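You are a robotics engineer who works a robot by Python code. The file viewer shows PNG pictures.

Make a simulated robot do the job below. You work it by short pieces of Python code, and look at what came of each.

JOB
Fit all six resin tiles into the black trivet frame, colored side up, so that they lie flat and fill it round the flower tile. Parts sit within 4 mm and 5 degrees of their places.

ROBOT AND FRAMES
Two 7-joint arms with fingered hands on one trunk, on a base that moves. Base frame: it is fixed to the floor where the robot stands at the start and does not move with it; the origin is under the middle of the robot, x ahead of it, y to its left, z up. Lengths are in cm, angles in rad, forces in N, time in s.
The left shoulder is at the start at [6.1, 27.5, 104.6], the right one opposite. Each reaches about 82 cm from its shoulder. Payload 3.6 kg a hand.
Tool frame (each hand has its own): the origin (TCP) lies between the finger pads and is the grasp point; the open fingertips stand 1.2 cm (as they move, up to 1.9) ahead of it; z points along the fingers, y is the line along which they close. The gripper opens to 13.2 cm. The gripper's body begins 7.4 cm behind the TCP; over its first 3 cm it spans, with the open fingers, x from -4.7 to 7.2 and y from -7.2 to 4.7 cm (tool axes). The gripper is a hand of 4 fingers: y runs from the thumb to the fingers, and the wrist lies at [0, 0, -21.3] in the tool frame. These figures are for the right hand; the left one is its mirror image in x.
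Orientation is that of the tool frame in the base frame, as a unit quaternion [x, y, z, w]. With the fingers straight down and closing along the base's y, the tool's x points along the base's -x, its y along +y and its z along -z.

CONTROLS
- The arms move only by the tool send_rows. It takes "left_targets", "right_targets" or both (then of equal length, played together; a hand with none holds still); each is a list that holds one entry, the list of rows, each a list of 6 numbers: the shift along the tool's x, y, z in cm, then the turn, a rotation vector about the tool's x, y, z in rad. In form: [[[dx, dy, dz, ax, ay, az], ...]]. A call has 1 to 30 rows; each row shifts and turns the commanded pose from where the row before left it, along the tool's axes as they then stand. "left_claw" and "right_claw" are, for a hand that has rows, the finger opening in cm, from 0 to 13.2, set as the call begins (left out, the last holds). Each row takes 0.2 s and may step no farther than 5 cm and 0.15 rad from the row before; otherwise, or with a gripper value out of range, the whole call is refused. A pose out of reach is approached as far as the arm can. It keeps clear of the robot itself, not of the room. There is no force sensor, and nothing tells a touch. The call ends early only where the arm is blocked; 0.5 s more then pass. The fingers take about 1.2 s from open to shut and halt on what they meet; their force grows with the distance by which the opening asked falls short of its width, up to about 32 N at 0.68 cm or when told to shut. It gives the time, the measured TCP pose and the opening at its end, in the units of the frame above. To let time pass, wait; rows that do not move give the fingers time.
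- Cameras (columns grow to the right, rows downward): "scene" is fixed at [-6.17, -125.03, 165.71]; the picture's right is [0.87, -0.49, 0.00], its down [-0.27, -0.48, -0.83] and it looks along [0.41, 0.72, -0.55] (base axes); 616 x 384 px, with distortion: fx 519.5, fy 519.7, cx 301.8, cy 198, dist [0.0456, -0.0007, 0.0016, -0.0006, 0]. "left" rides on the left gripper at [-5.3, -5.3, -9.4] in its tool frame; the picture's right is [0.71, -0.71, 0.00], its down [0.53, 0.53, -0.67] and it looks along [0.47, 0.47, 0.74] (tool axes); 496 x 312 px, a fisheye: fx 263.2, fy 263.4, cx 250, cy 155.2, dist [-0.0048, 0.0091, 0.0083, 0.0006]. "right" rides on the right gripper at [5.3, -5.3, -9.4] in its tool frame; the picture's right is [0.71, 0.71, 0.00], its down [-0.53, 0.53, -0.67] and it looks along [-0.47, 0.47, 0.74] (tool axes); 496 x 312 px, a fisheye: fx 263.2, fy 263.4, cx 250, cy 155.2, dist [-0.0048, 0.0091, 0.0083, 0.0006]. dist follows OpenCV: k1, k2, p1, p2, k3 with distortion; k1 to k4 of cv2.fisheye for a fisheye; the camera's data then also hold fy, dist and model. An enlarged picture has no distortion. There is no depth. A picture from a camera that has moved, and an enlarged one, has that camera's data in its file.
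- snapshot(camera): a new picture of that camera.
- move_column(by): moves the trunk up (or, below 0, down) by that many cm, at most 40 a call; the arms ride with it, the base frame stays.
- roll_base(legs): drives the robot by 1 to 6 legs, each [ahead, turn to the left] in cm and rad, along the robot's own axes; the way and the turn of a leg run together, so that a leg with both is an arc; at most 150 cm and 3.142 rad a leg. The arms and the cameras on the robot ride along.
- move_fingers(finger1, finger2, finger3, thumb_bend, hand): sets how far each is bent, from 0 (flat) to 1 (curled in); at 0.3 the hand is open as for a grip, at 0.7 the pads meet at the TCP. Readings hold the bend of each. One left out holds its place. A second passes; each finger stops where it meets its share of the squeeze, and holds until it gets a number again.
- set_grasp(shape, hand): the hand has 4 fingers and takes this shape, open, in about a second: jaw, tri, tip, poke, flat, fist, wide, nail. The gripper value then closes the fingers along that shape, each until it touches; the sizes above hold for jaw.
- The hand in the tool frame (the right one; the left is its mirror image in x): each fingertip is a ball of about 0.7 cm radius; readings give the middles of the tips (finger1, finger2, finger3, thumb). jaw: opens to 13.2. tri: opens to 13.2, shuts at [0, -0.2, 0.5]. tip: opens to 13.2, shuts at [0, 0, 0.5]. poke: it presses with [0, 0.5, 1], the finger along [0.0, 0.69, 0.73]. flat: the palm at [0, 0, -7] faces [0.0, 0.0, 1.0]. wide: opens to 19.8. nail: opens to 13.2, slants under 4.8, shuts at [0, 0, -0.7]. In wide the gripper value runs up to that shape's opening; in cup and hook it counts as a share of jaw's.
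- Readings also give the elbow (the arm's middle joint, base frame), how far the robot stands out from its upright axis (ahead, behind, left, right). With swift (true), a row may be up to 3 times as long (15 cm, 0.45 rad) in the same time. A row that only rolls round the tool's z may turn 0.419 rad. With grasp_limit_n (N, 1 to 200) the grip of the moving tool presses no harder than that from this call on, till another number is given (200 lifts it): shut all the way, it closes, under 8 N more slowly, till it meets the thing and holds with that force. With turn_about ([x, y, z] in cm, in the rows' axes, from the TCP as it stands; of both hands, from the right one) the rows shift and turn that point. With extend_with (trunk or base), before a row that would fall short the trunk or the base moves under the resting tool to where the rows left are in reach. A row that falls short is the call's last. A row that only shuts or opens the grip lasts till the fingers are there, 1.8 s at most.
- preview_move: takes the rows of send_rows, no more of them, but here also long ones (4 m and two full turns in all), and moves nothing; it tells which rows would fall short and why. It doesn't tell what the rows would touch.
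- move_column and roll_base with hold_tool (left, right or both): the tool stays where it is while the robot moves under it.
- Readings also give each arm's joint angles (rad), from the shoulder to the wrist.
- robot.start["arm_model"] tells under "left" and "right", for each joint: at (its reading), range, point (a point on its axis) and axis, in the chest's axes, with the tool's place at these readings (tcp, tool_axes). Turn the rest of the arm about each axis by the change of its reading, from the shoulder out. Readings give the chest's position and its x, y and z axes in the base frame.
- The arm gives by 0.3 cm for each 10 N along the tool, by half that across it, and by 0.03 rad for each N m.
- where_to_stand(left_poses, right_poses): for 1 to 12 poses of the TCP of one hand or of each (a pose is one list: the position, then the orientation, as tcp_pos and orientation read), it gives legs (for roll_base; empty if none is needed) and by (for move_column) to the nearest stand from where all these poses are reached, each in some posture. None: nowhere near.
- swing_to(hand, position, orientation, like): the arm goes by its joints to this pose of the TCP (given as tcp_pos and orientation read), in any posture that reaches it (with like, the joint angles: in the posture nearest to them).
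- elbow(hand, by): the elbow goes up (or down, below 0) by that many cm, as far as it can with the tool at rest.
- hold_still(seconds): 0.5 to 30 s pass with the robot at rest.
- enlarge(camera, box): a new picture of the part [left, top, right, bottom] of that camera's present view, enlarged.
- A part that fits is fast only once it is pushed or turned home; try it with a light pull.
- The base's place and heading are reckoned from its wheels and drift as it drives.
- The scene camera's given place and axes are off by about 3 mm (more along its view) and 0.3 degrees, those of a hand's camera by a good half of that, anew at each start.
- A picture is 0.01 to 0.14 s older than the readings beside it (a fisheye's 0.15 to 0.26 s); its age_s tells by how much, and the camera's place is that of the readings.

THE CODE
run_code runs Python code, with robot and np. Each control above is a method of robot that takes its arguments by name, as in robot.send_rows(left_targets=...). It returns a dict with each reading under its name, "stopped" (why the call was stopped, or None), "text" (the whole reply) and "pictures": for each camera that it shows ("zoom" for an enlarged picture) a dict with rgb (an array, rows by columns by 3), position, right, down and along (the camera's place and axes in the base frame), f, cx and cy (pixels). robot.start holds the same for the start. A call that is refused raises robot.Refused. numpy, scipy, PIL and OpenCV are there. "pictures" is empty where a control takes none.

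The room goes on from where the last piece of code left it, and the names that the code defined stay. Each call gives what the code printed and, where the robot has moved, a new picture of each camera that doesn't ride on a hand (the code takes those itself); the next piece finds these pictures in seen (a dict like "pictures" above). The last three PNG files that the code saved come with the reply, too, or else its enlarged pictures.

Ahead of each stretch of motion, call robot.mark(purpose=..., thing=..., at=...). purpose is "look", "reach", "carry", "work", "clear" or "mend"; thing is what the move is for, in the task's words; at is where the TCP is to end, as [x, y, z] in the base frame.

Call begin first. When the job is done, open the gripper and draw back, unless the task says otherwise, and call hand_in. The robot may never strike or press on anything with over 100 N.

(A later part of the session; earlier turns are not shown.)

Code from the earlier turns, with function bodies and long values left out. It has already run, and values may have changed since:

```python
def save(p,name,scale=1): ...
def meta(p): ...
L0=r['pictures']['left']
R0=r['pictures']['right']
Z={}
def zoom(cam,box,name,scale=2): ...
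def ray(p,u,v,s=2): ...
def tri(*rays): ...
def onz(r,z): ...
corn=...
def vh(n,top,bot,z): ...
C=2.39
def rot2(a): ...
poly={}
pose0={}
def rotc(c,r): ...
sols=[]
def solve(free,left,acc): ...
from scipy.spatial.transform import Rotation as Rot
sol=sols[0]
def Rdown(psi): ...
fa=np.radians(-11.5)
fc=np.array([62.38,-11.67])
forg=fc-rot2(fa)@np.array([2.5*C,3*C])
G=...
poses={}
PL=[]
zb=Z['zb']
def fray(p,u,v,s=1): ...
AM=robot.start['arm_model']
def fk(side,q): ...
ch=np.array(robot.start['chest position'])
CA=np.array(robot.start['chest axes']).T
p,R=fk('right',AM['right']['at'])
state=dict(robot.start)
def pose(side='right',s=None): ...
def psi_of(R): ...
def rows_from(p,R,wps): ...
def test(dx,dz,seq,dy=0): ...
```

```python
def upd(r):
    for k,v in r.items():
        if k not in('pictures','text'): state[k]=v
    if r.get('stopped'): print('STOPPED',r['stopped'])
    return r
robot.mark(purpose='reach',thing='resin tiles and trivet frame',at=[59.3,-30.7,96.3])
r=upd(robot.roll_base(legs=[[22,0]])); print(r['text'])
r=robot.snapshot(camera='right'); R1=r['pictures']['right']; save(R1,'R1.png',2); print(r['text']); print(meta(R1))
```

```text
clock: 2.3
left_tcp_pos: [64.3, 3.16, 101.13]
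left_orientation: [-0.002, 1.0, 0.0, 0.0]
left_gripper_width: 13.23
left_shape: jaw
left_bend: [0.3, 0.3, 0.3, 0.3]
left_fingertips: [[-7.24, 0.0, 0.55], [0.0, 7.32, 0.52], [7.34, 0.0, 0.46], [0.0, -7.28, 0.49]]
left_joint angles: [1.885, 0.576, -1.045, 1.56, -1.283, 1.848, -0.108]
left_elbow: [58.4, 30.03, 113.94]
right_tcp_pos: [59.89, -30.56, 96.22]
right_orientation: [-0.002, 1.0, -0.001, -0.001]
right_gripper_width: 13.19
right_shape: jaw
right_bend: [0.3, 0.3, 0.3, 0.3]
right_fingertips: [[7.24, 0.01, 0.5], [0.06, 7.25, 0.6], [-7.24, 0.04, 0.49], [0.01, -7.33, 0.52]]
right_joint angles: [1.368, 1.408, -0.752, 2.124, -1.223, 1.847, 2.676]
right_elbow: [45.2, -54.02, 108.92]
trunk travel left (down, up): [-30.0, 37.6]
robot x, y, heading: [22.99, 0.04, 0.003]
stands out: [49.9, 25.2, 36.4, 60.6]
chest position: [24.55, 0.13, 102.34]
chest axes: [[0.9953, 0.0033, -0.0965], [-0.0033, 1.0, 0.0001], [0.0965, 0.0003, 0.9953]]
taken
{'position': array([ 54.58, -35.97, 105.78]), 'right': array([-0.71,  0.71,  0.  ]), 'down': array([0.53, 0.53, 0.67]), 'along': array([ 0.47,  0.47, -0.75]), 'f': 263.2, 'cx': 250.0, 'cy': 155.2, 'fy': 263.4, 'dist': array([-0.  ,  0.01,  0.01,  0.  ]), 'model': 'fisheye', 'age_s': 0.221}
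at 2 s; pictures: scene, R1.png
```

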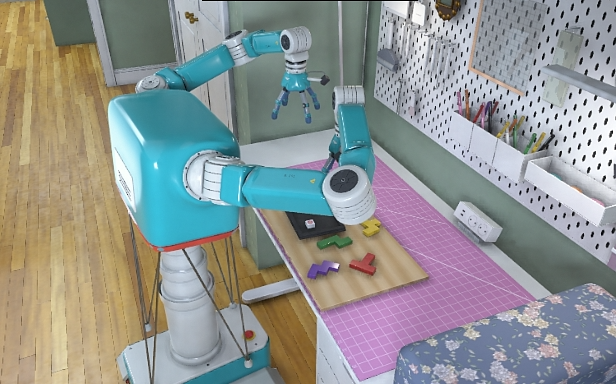

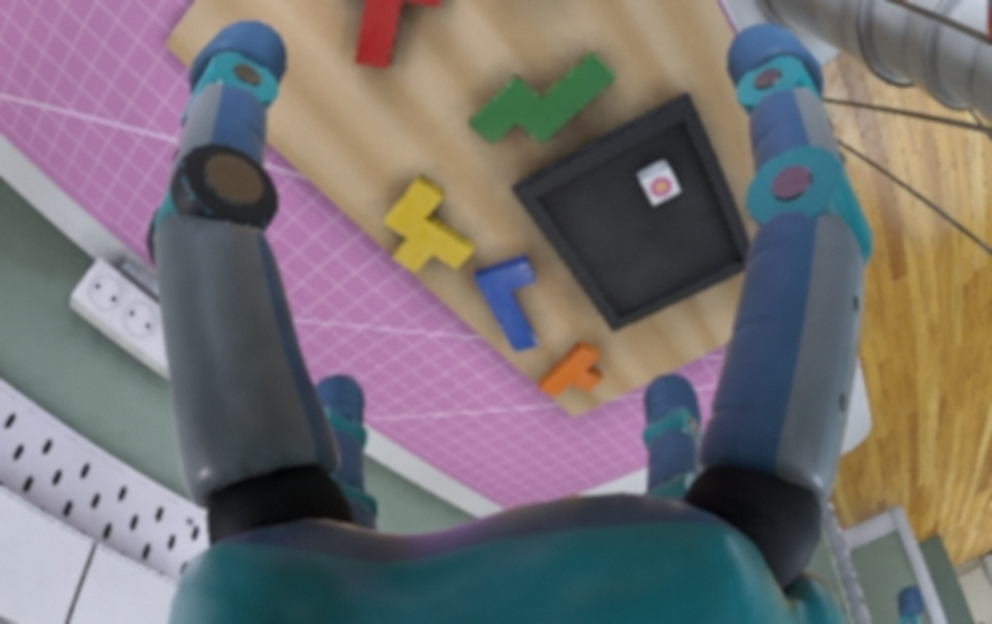

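```python
def fproj(p,X):
    X=np.atleast_2d(X)-p['position']; x=X@p['right'];y=X@p['down'];z=X@p['along']
    r=np.hypot(x,y); th=np.arctan2(r,z); k=p['dist']; td=th*(1+k[0]*th**2+k[1]*th**4+k[2]*th**6+k[3]*th**8)
    return np.stack([p['cx']+p['f']*td*x/r,p['cy']+p['fy']*td*y/r],1)
def zoom_at(cam,snap,X,size,name=None,savef=False):
    u,v=fproj(snap,X)[0]; h=size/2
    u=min(max(u,h),496-h); v=min(max(v,h),312-h)
    p=robot.enlarge(camera=cam,box=[int(u-h),int(v-h),int(u+h),int(v+h)])['pictures']['zoom']; p['cam']=cam
    if name: Z[name]=p
    if savef: save(p,name+'.png',2)
    return p
zoom_at('right',R1,[62.4,-11.7,70.7],130,'v1f',True)
zoom_at('right',R1,[61.2,-25.5,70.7],84,'v1N',False)
zoom_at('right',R1,[75,-20,70.7],100,'v1FL',True)
zoom_at('right',R1,[77,-6,70.7],84,'v1O',False)
zoom_at('right',R1,[65,-36,70.7],84,'v1T',True)
for k in ('v1f','v1N','v1FL','v1O','v1T'): print(k,Z[k]['rgb'].shape,Z[k]['f'])
np.set_printoptions(precision=4); print(meta(R1)); print(meta(R0))
for S,s in((R0,robot.start),(R1,state)):
    p,R=pose('right',s); print(R.T@(S['position']-p), R.T@S['right'],R.T@S['down'],R.T@S['along'])
np.set_printoptions(precision=2)
```

```text
v1f (496, 496, 3) 851.6
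v1N (496, 496, 3) 1259.5
v1FL (496, 496, 3) 1244.1
v1O (496, 496, 3) 1494.4
v1T (496, 496, 3) 1152.5
{'position': array([ 54.58, -35.97, 105.78]), 'right': array([-0.7088,  0.7054,  0.001 ]), 'down': array([0.5266, 0.5281, 0.6662]), 'along': array([ 0.4694,  0.4727, -0.7458]), 'f': 263.2, 'cx': 250.0, 'cy': 155.2, 'fy': 263.4, 'dist': array([-0.0048,  0.0091,  0.0083,  0.0006]), 'model': 'fisheye', 'age_s': 0.221}
{'position': array([ 31.96, -36.01, 105.82]), 'right': array([-0.7067,  0.7075,  0.0014]), 'down': array([0.5272, 0.5253, 0.668 ]), 'along': array([ 0.4719,  0.4727, -0.7441]), 'f': 263.2, 'cx': 250.0, 'cy': 155.2, 'fy': 263.4, 'dist': array([-0.0048,  0.0091,  0.0083,  0.0006]), 'model': 'fisheye', 'age_s': 0.223}
[ 5.369  -5.29   -9.4993] [0.7067 0.7075 0.    ] [-0.5259  0.5253 -0.6691] [-0.4734  0.4727  0.7432]
[ 5.3507 -5.4078 -9.5385] [ 0.706   0.7082 -0.001 ] [-0.5274  0.5247 -0.6683] [-0.4728  0.4723  0.7439]
at 2 s; pictures: v1f.png, v1FL.png, v1T.png
```

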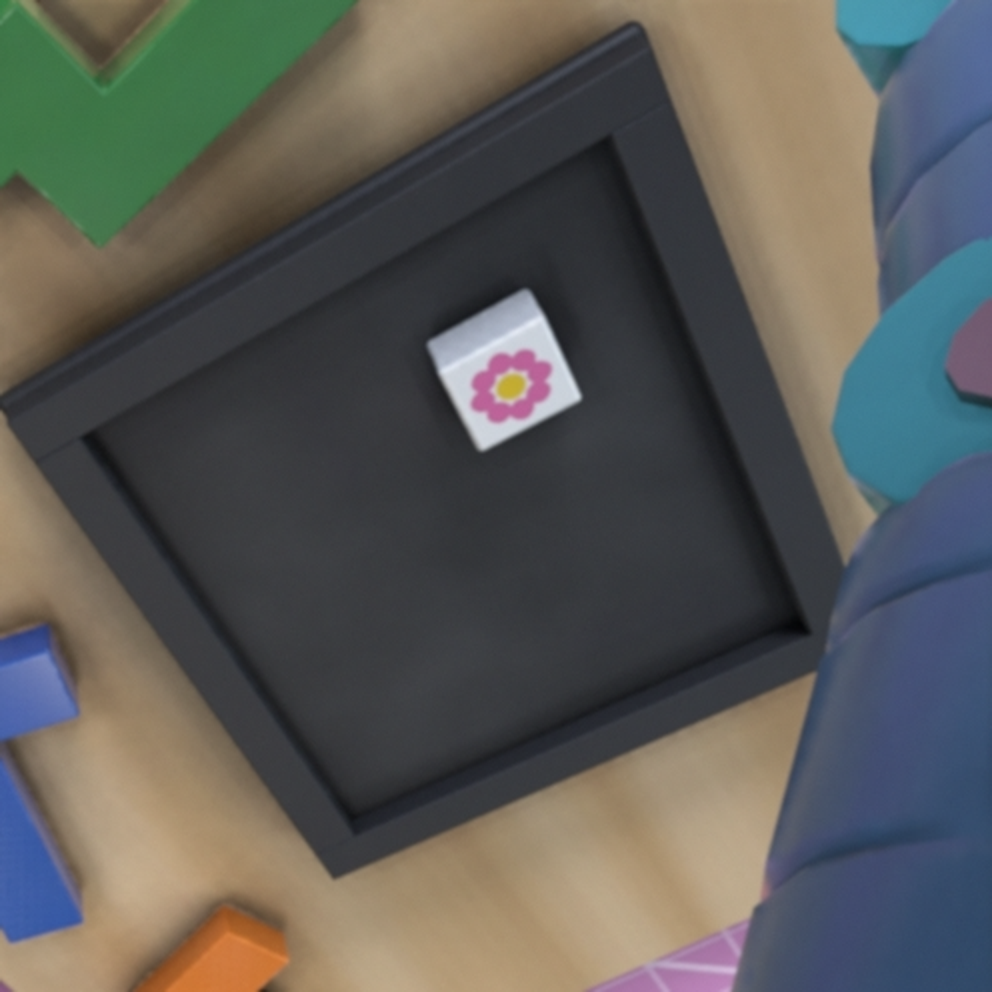

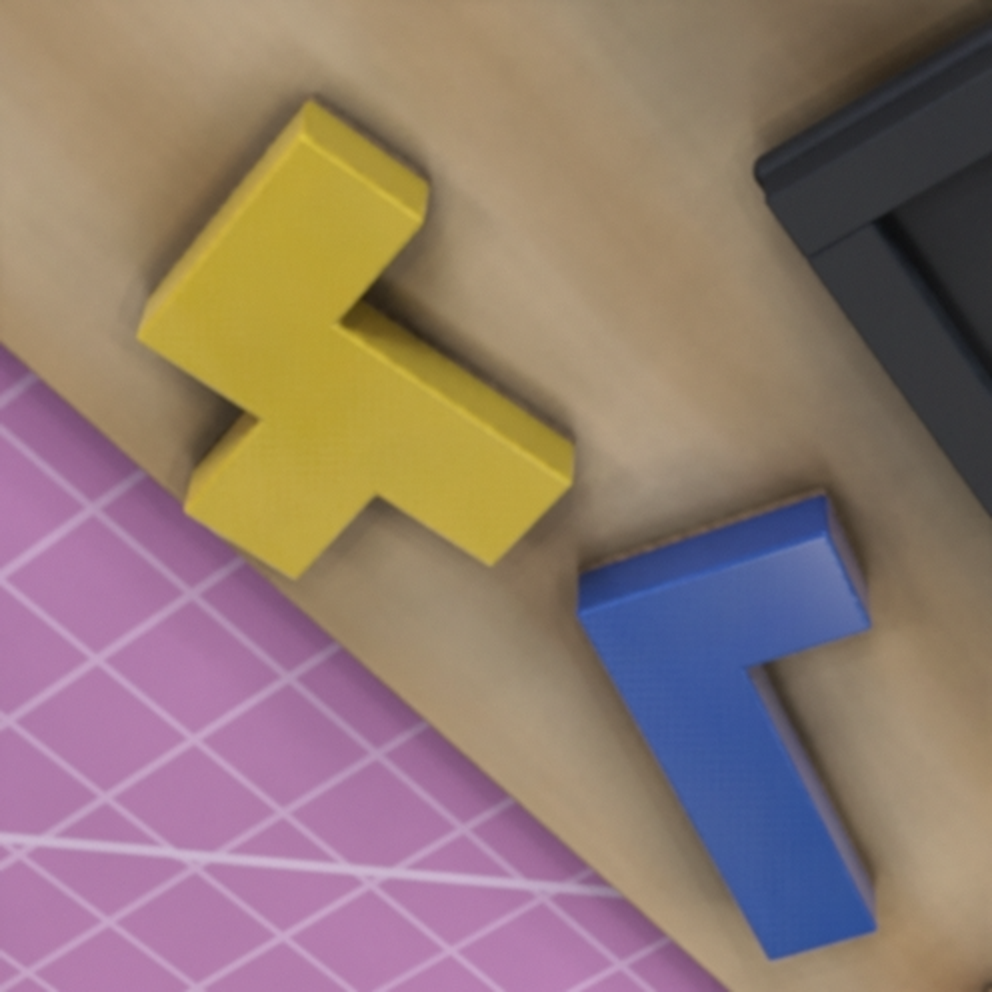

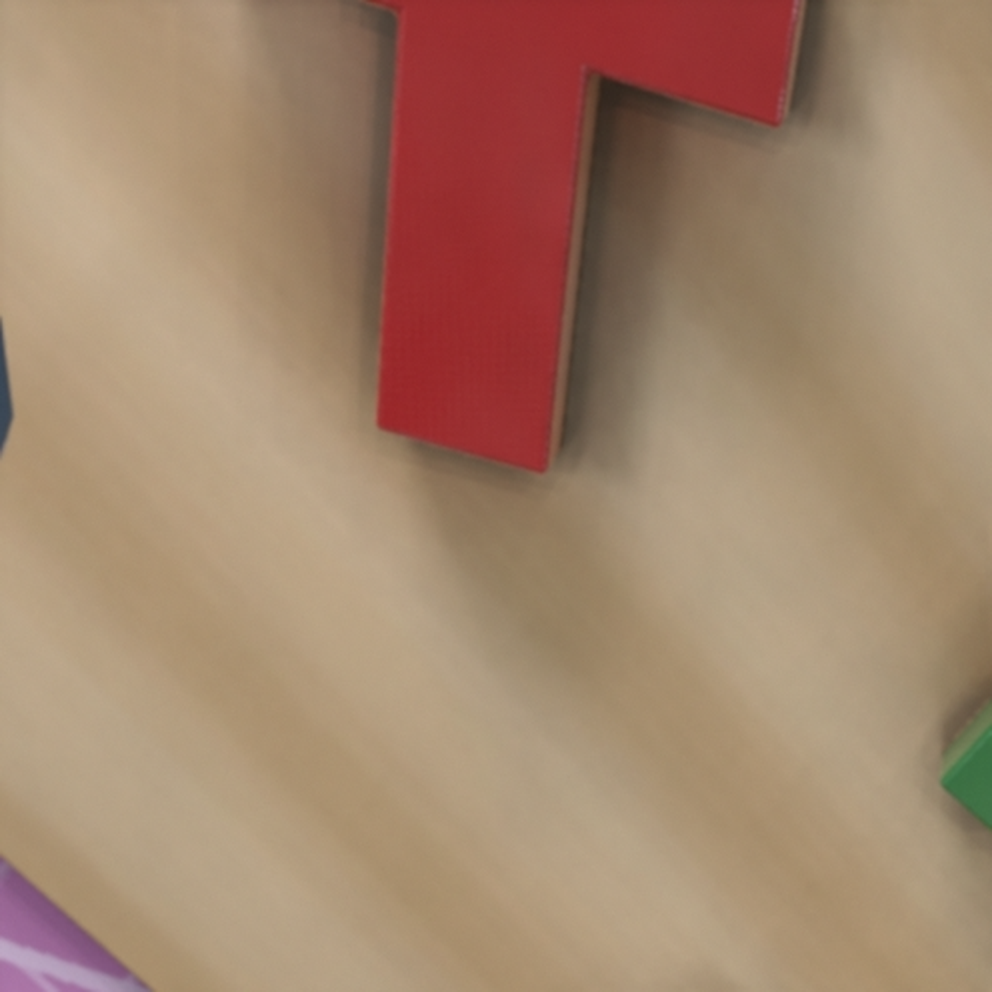

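```python
from scipy.optimize import least_squares
def tile_poly(k,C,g):
    P=poly[k].astype(float)*C; n=len(P); e=np.roll(P,-1,0)-P; e/=np.linalg.norm(e,axis=1)[:,None]
    area=np.sum(P[:,0]*np.roll(P[:,1],-1)-P[:,1]*np.roll(P[:,0],-1)); assert area>0
    nin=np.stack([-e[:,1],e[:,0]],1)
    return P+(nin+np.roll(nin,1,0))*g/2
# observations: (picture, object, index, u, v) in 2x pixels
OBS=[]
for k,(n,pts) in corn.items():
    for i,q in enumerate(pts): OBS.append((n,k,i,*q))
for i,q in enumerate([(406,617),(990,502),(739,117),(192,217)]): OBS.append(('zf','in',i,*q))
for i,q in enumerate([(367,668),(1069,526),(772,79),(121,196)]): OBS.append(('zf','out',i,*q))
OBS+=[('zf','flc',0,525,447),('rf','flc',0,490,481),('v1f','flc',0,511,386)]
for i,q in enumerate([(527,320),(166,503),(482,765),(811,628)]): OBS.append(('rf','in',i,*q))
OBS+=[('rf','out',2,478,795),('rf','out',3,865,636),('v1f','out',2,335,879)]
for i,q in enumerate([(610,137),(80,436),(356,835),(811,633)]): OBS.append(('v1f','in',i,*q))
for i,q in enumerate([(598,201),(483,196),(494,316),(381,310),(395,418),(286,412),(306,506),(519,520),(508,422),(619,426)]): OBS.append(('rt','W',i,*q))
OBS+=[('rt','N',0,738,779),('rt','N',7,581,933),('rt','N',4,381,893),('rt','N',5,456,935),('rt','N',6,501,891),('v1f','N',7,100,247),('v1f','N',6,17,174)]
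for i,q in {0:(572,483),1:(339,324),2:(422,216),3:(304,135),4:(138,335),5:(259,419),6:(184,511),7:(295,579),8:(377,496),9:(492,566)}.items(): OBS.append(('v1FL','F',i,*q))
for i,q in enumerate([(871,627),(825,534),(579,613),(772,960),(876,929),(750,668)]): OBS.append(('v1FL','L',i,*q))
OBS+=[('v1T','T',4,378,429),('v1T','T',5,546,473),('v1T','T',7,779,126),('v1T','T',6,586,69),('v1T','T',3,399,11),('rf','O',2,320,924),('rf','O',5,464,930),('rf','O',3,371,941)]
view={'zf':'s','zt1':'s','zt2':'s','rf':'r0','rt':'r0','v1f':'r1','v1FL':'r1','v1T':'r1'}
class Par:
    def __init__(s): s.v={};s.prior={}
    def add(s,k,val,sig=None,mean=None):
        s.v[k]=np.atleast_1d(np.array(val,float))
        if sig is not None: s.prior[k]=(s.v[k].copy() if mean is None else np.array(mean,float),np.array(sig,float))
    def solve(s,fun,free=None,loss='soft_l1',**kw):
        free=free or list(s.v); sz=np.cumsum([0]+[len(s.v[k]) for k in free])
        def unpack(x):
            d=dict(s.v)
            for i,k in enumerate(free): d[k]=x[sz[i]:sz[i+1]]
            return d
        def f(x):
            d=unpack(x); return np.concatenate([fun(d)]+[(d[k]-s.prior[k][0])/s.prior[k][1] for k in free if k in s.prior])
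        r=least_squares(f,np.concatenate([s.v[k] for k in free]),loss=loss,x_scale='jac',**kw); s.v=unpack(r.x)
        sd=np.sqrt(np.diag(np.linalg.pinv(r.jac.T@r.jac))); s.sd={k:sd[sz[i]:sz[i+1]] for i,k in enumerate(free)}
        return r
def camRT(p,*corrs):
    R=np.stack([p['right'],p['down'],p['along']],1); U,_,V=np.linalg.svd(R); R=U@V; t=np.array(p['position'],float)
    for c in corrs:
        t=t+R@c[:3]; R=R@Rot.from_rotvec(c[3:]).as_matrix()
    return R,t
def pproj(p,RT,X):
    Y=(np.atleast_2d(X)-RT[1])@RT[0]; return np.stack([p['cx']+p['f']*Y[:,0]/Y[:,2],p['cy']+p['f']*Y[:,1]/Y[:,2]],1)
def objpts(d,o):
    if o in poly:
        P=tile_poly(o,d['C'][0],d['g'][0])@rot2(d[o][2]).T+d[o][:2]; z=d['zt'][0]
    else:
        w,h,t=d['fs']; sg=np.array([[-1,-1],[1,-1],[1,1],[-1,1]]); z=d['zf'][0]
        if o=='in': P=sg*[w/2,h/2]
        elif o=='out': P=sg*[w/2+t,h/2+t]
        else: P=np.array([d['fl'][:2]]); z=d['fl'][2]
        P=P@rot2(d['fr'][2]).T+d['fr'][:2]
    return np.c_[P,np.full(len(P),z)]
B=Par()
B.add('C',2.39);B.add('g',0.17);B.add('zt',70.9);B.add('zf',70.8);B.add('fs',[12.15,14.4,1.2]);B.add('fr',[*fc,fa]);B.add('fl',[-2.4,-3.6,71.4])
for k in poly: B.add(k,[*pose0[k][0],pose0[k][1]])
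B.add('s',np.zeros(6),[.3,.3,.6,.005,.005,.005]);B.add('mr',np.zeros(6),[.17]*3+[.003]*3)
B.add('r0',np.zeros(6),[.3]*3+[.003]*3);B.add('r1',np.zeros(6),[.05]*3+[.001]*3)
def cam_of(d,n):
    v=view[n]
    return camRT(Z[n],d[v]) if v=='s' else camRT(Z[n],d[v],d['mr' if v[0]=='r' else 'ml'])
def res(d):
    cs={n:cam_of(d,n) for n in {o[0] for o in OBS}}; ob={o:objpts(d,o) for o in {o[1] for o in OBS}}
    return np.concatenate([(pproj(Z[n],cs[n],ob[o][i])[0]-((np.array([u,v])+.5)/2-.5))/0.7 for n,o,i,u,v in OBS])
r=B.solve(res); np.set_printoptions(precision=3)
for k in B.v: print(k,B.v[k],B.sd[k])
e=res(B.v).reshape(-1,2)*0.7; print(np.sqrt((e**2).mean()),[(o[:3],x) for o,x in zip(OBS,e) if np.abs(x).max()>1.5])
```

```text
C [2.395] [0.013]
g [0.167] [0.012]
zt [71.805] [0.271]
zf [72.266] [0.272]
fs [12.032 14.415  1.186] [0.064 0.082 0.017]
fr [ 61.593 -12.182  -0.202] [0.223 0.256 0.003]
fl [-2.39  -3.615 73.034] [0.032 0.067 0.273]
W [ 51.3   -39.391   0.708] [0.189 0.197 0.004]
N [ 56.022 -28.133   0.03 ] [0.2   0.213 0.004]
T [ 62.406 -42.164   0.527] [0.201 0.197 0.004]
O [73.928 -5.497  0.225] [0.262 0.291 0.007]
L [ 70.637 -16.447  -0.402] [0.238 0.248 0.004]
F [ 71.186 -27.473   0.083] [0.231 0.219 0.004]
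s [ 0.019  0.546 -0.072  0.007 -0.003  0.001] [0.251 0.277 0.578 0.001 0.002 0.002]
mr [ 0.02   0.092 -0.018  0.001  0.002  0.003] [0.163 0.201 0.17  0.002 0.002 0.003]
r0 [-0.15   0.142  0.108  0.002  0.    -0.001] [0.133 0.129 0.105 0.002 0.002 0.002]
r1 [ 0.005  0.003 -0.004 -0.     0.     0.   ] [0.05  0.05  0.05  0.001 0.001 0.001]
0.8395974613623794 [(('zt2', 'W', 2), array([ 1.808, -2.219])), (('zt2', 'W', 5), array([-0.515,  1.956])), (('zt2', 'T', 3), array([-3.176,  0.549])), (('zt1', 'F', 2), array([ 0.314, -1.807])), (('zt1', 'F', 5), array([-2.297, -0.34 ])), (('zf', 'out', 0), array([-0.04 , -1.692])), (('rf', 'in', 0), array([-2.251, -1.835])), (('rt', 'W', 0), array([-0.114,  1.548])), (('rt', 'W', 2), array([2.425, 0.219])), (('rt', 'W', 4), array([2.474, 0.545])), (('rt', 'N', 6), array([ 0.862, -2.13 ])), (('v1f', 'N', 6), array([ 0.353, -1.754])), (('v1FL', 'F', 1), array([-2.35 , -0.317])), (('v1FL', 'F', 2), array([0.811, 2.223])), (('v1FL', 'F', 5), array([2.782, 0.063])), (('v1FL', 'F', 8), array([-0.339, -2.461])), (('v1FL', 'L', 1), array([ 1.688, -0.633])), (('v1FL', 'L', 5), array([-2.828, -0.195]))]
at 2 s; pictures: none, as the robot has not moved
```

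```python
def interp(p,R,wps,step=3.0,astep=0.14,ease=True):
    """smooth path through waypoints [(pos,psi or R)], yaw interpolated explicitly"""
    pass
def path_rows(side,wps,vmax=4.0,wmax=0.14,n=None,start=None):
    # wps: list of (pos, psi_deg); starts from commanded pose cmd[side]
    p0,ps0=start or cmd[side]
    P=np.array([[*p0,ps0]]+[[*w[0],w[1]] for w in wps],float)
    seg=np.maximum(np.linalg.norm(np.diff(P[:,:3],axis=0),axis=1)/vmax,np.radians(np.abs(np.diff(P[:,3])))/wmax)+1e-6
    s=np.r_[0,np.cumsum(seg)]; n=n or max(1,int(np.ceil(s[-1]-1e-3)))
    t=np.linspace(0,s[-1],n+1); Q=np.stack([np.interp(t,s,P[:,i]) for i in range(4)],1)
    rows=rows_from(Q[0,:3],Rdown(np.radians(Q[0,3])),[(q[:3],Rdown(np.radians(q[3]))) for q in Q[1:]])
    return rows,(Q[-1,:3],Q[-1,3])
cmd={s:(pose(s)[0],np.degrees(psi_of(pose(s)[1]))) for s in('left','right')}; print(cmd)
for tgt in ([62,24,92],[66,22,90],[62,26,95]):
    rl,_=path_rows('left',[(tgt,225)]); print(len(rl),tgt,robot.preview_move(left_targets=[rl])['text'])
rl,_=path_rows('left',[([66,22,90],225)])
rr,_=path_rows('right',[([63.6,-37.3,80],120.3)],n=len(rl))
print(robot.preview_move(left_targets=[rl],right_targets=[rr])['text'])
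rr,_=path_rows('right',[([63.6,-37.3,80],120.3),([63.6,-37.3,72],120.3),([63.6,-37.3,76],120.3),([60,-8.2,77],78.5),([60,-8.2,73],78.5)])
rl,_=path_rows('left',[([66,22,90],225)],n=len(rr))
print(len(rr),robot.preview_move(left_targets=[rl],right_targets=[rr])['text'])
```

```text
{'left': (array([ 64.3 ,   3.16, 101.13]), np.float64(90.22918281247557)), 'right': (array([ 59.89, -30.56,  96.22]), np.float64(90.2292974026586))}
17 [62, 24, 92] every row is in reach
left fingertips at the last pose, as now bent (base frame): [[56.6, 29.1, 91.6], [56.6, 18.8, 91.6], [67.0, 18.8, 91.6], [67.0, 29.1, 91.6]]
17 [66, 22, 90] every row is in reach
left fingertips at the last pose, as now bent (base frame): [[60.6, 27.1, 89.7], [60.6, 16.8, 89.7], [71.0, 16.8, 89.7], [71.0, 27.1, 89.7]]
17 [62, 26, 95] every row is in reach
left fingertips at the last pose, as now bent (base frame): [[56.6, 31.1, 94.6], [56.6, 20.8, 94.6], [67.0, 20.8, 94.6], [67.0, 31.1, 94.6]]
every row is in reach
left fingertips at the last pose, as now bent (base frame): [[60.6, 27.1, 89.7], [60.6, 16.8, 89.7], [71.0, 16.8, 89.7], [71.0, 27.1, 89.7]]
right fingertips at the last pose, as now bent (base frame): [[57.3, -40.9, 79.8], [59.9, -31.1, 79.8], [69.7, -33.7, 79.8], [67.2, -43.6, 79.8]]
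16 every row is in reach
left fingertips at the last pose, as now bent (base frame): [[60.7, 27.1, 89.6], [60.7, 16.8, 89.6], [71.0, 16.8, 89.6], [71.0, 27.1, 89.6]]
right fingertips at the last pose, as now bent (base frame): [[52.9, -6.8, 72.7], [61.4, -1.2, 72.7], [67.0, -9.7, 72.7], [58.5, -15.4, 72.7]]
at 2 s; pictures: scene
```

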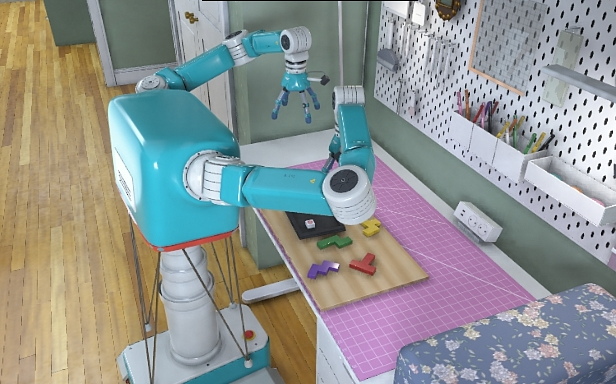

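```python
zw=zoom('scene',[130,0,400,260],'zw')
print('wall corner',onz(ray(zb,608,223),0),onz(ray(zb,720,196),0))
S=seen['scene']
for nm,q,z in (('lamp',(350,140),69),('desk corner',(226,153),69),('desk corner2',(345,128),69),('door foot',(218,190),0),('door foot2',(240,215),0)):
    print(nm,onz(ray(S,*q,s=1),z))
```

```text
zw (385, 616, 3) {'position': array([  -6.17, -125.03,  165.71]), 'right': array([ 0.87 , -0.493,  0.   ]), 'down': array([-0.273, -0.481, -0.833]), 'along': array([ 0.411,  0.725, -0.553]), 'f': 773.7, 'cx': 362.0, 'cy': 292.7, 'age_s': 0.028}
wall corner [68.518 48.495  0.   ] [81.116 46.445  0.   ]
lamp [103.451  28.795  69.   ]
desk corner [55.615 43.371 69.   ]
desk corner2 [107.778  38.979  69.   ]
door foot [ 78.017 123.681   0.   ]
door foot2 [78.969 93.945  0.   ]
at 2 s; pictures: zw.png
```

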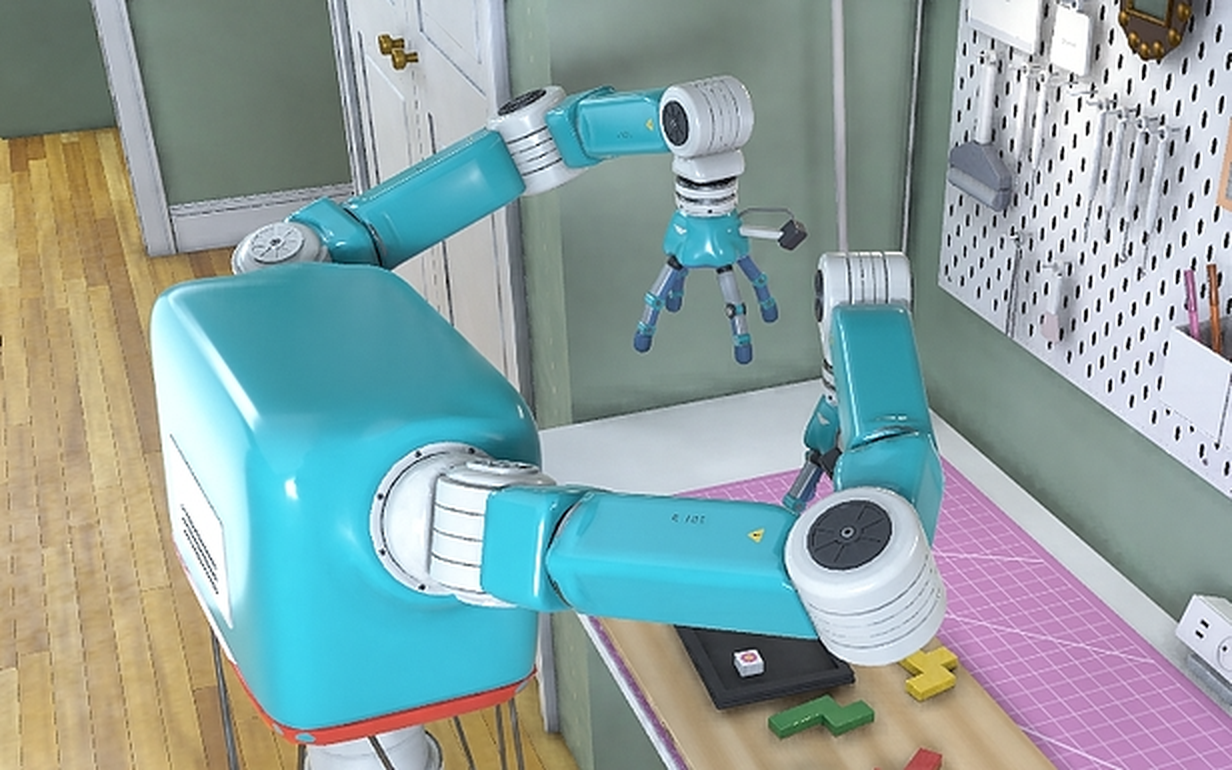

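```python
robot.mark(purpose='reach',thing='red T tile',at=[63.6,-37.3,80])
upd(robot.set_grasp(shape='tip',hand='right'))
cmd['left']=(cmd['left'][0],90.2);cmd['right']=(cmd['right'][0],90.2)
rl,el=path_rows('left',[([64,22,90],225)],wmax=0.148)
rr,er=path_rows('right',[([63.6,-37.3,80],120.2)],n=len(rl))
r=upd(robot.send_rows(left_targets=[rl],right_targets=[rr],right_claw=4.2)); cmd['left']=el;cmd['right']=er
print(r['text'])
R2=robot.snapshot(camera='right')['pictures']['right']; save(R2,'R2.png',2)
L2=robot.snapshot(camera='left')['pictures']['left']; save(L2,'L2.png',2)
```

```text
clock: 7.6
left_tcp_pos: [63.83, 21.92, 90.1]
left_orientation: [0.924, -0.382, -0.001, 0.001]
left_gripper_width: 13.23
left_shape: jaw
left_bend: [0.3, 0.3, 0.3, 0.3]
left_fingertips: [[-7.24, 0.0, 0.55], [0.0, 7.32, 0.52], [7.34, 0.0, 0.46], [0.0, -7.28, 0.49]]
left_joint angles: [1.796, 1.199, -1.438, 2.042, -1.278, 1.464, 1.981]
left_elbow: [50.44, 47.51, 113.83]
right_tcp_pos: [63.57, -37.24, 80.35]
right_orientation: [-0.259, 0.966, -0.002, 0.0]
right_gripper_width: 4.21
right_shape: tip
right_bend: [0.09, 0.57, 0.09, 0.57]
right_fingertips: [[9.17, -0.07, -0.62], [-0.04, 2.72, 0.52], [-9.21, 0.04, -0.52], [-0.03, -2.83, 0.6]]
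right_joint angles: [1.03, 1.471, -0.939, 2.047, -1.562, 1.491, 1.871]
right_elbow: [41.98, -56.33, 103.98]
left joints allow a turn about the tool's z of: [5.061, -1.047]
right joints allow a turn about the tool's z of: [1.047, -4.887]
trunk travel left (down, up): [-30.0, 37.6]
robot x, y, heading: [22.97, 0.04, 0.003]
stands out: [50.1, 26.0, 54.5, 63.2]
chest position: [24.49, -0.1, 102.17]
chest axes: [[0.9952, 0.0037, -0.0976], [-0.0037, 1.0, 0.0], [0.0976, 0.0003, 0.9952]]
at 8 s; pictures: scene, R2.png, L2.png
```

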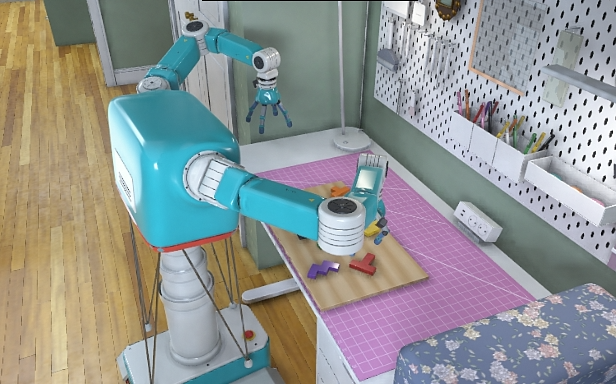

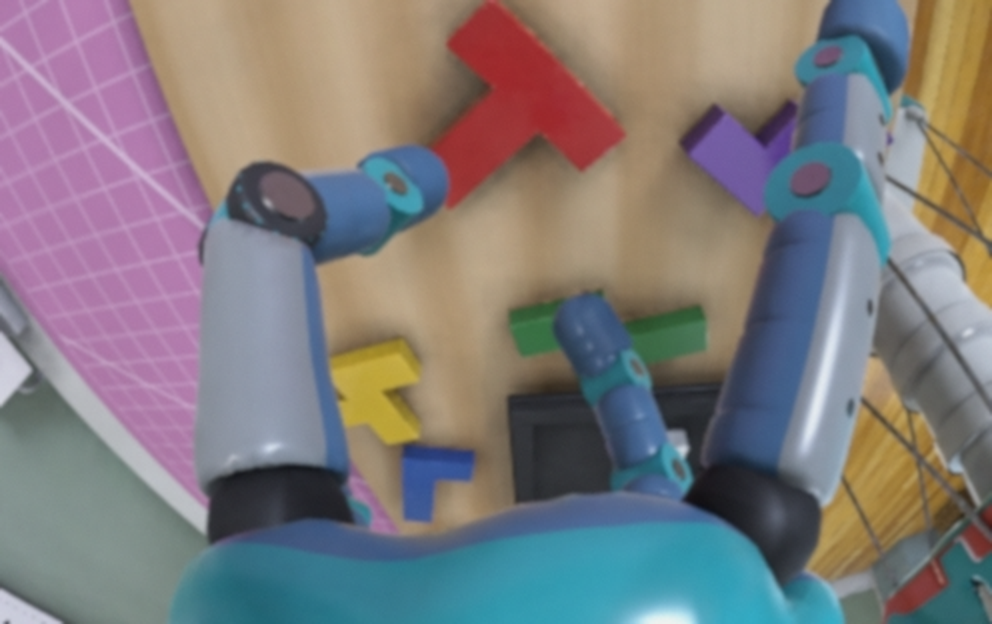

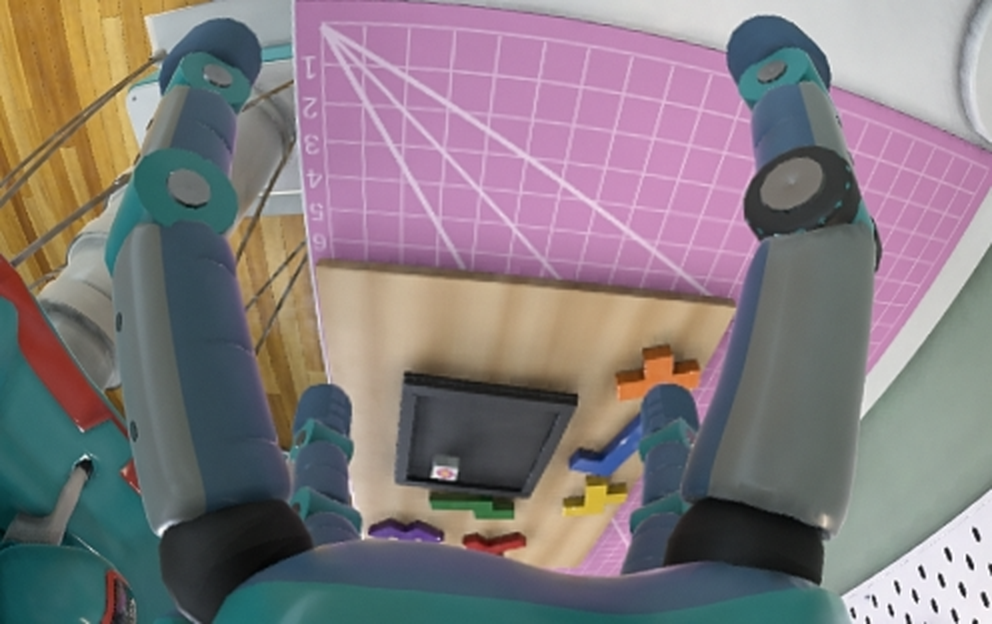

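```python
VS={'r2':dict(state)}
zoom_at('right',R2,[63.6,-37.3,71.8],125,'v2T',True)
zoom_at('left',L2,[61.6,-12.2,72.3],100,'l2f',True)
zoom_at('right',R2,[68,-20,71.8],130,'v2FL',True)
zoom_at('right',R2,[61,-25,71.8],120,'v2N',False)
zoom_at('right',R2,[54,-34,71.8],84,'v2W',False)
zoom_at('left',L2,[76.5,-3,71.8],60,'l2O',False)
zoom_at('left',L2,[74.5,-19,71.8],70,'l2FL',False)
```

```text
at 8 s; pictures: v2T.png, l2f.png, v2FL.png
```

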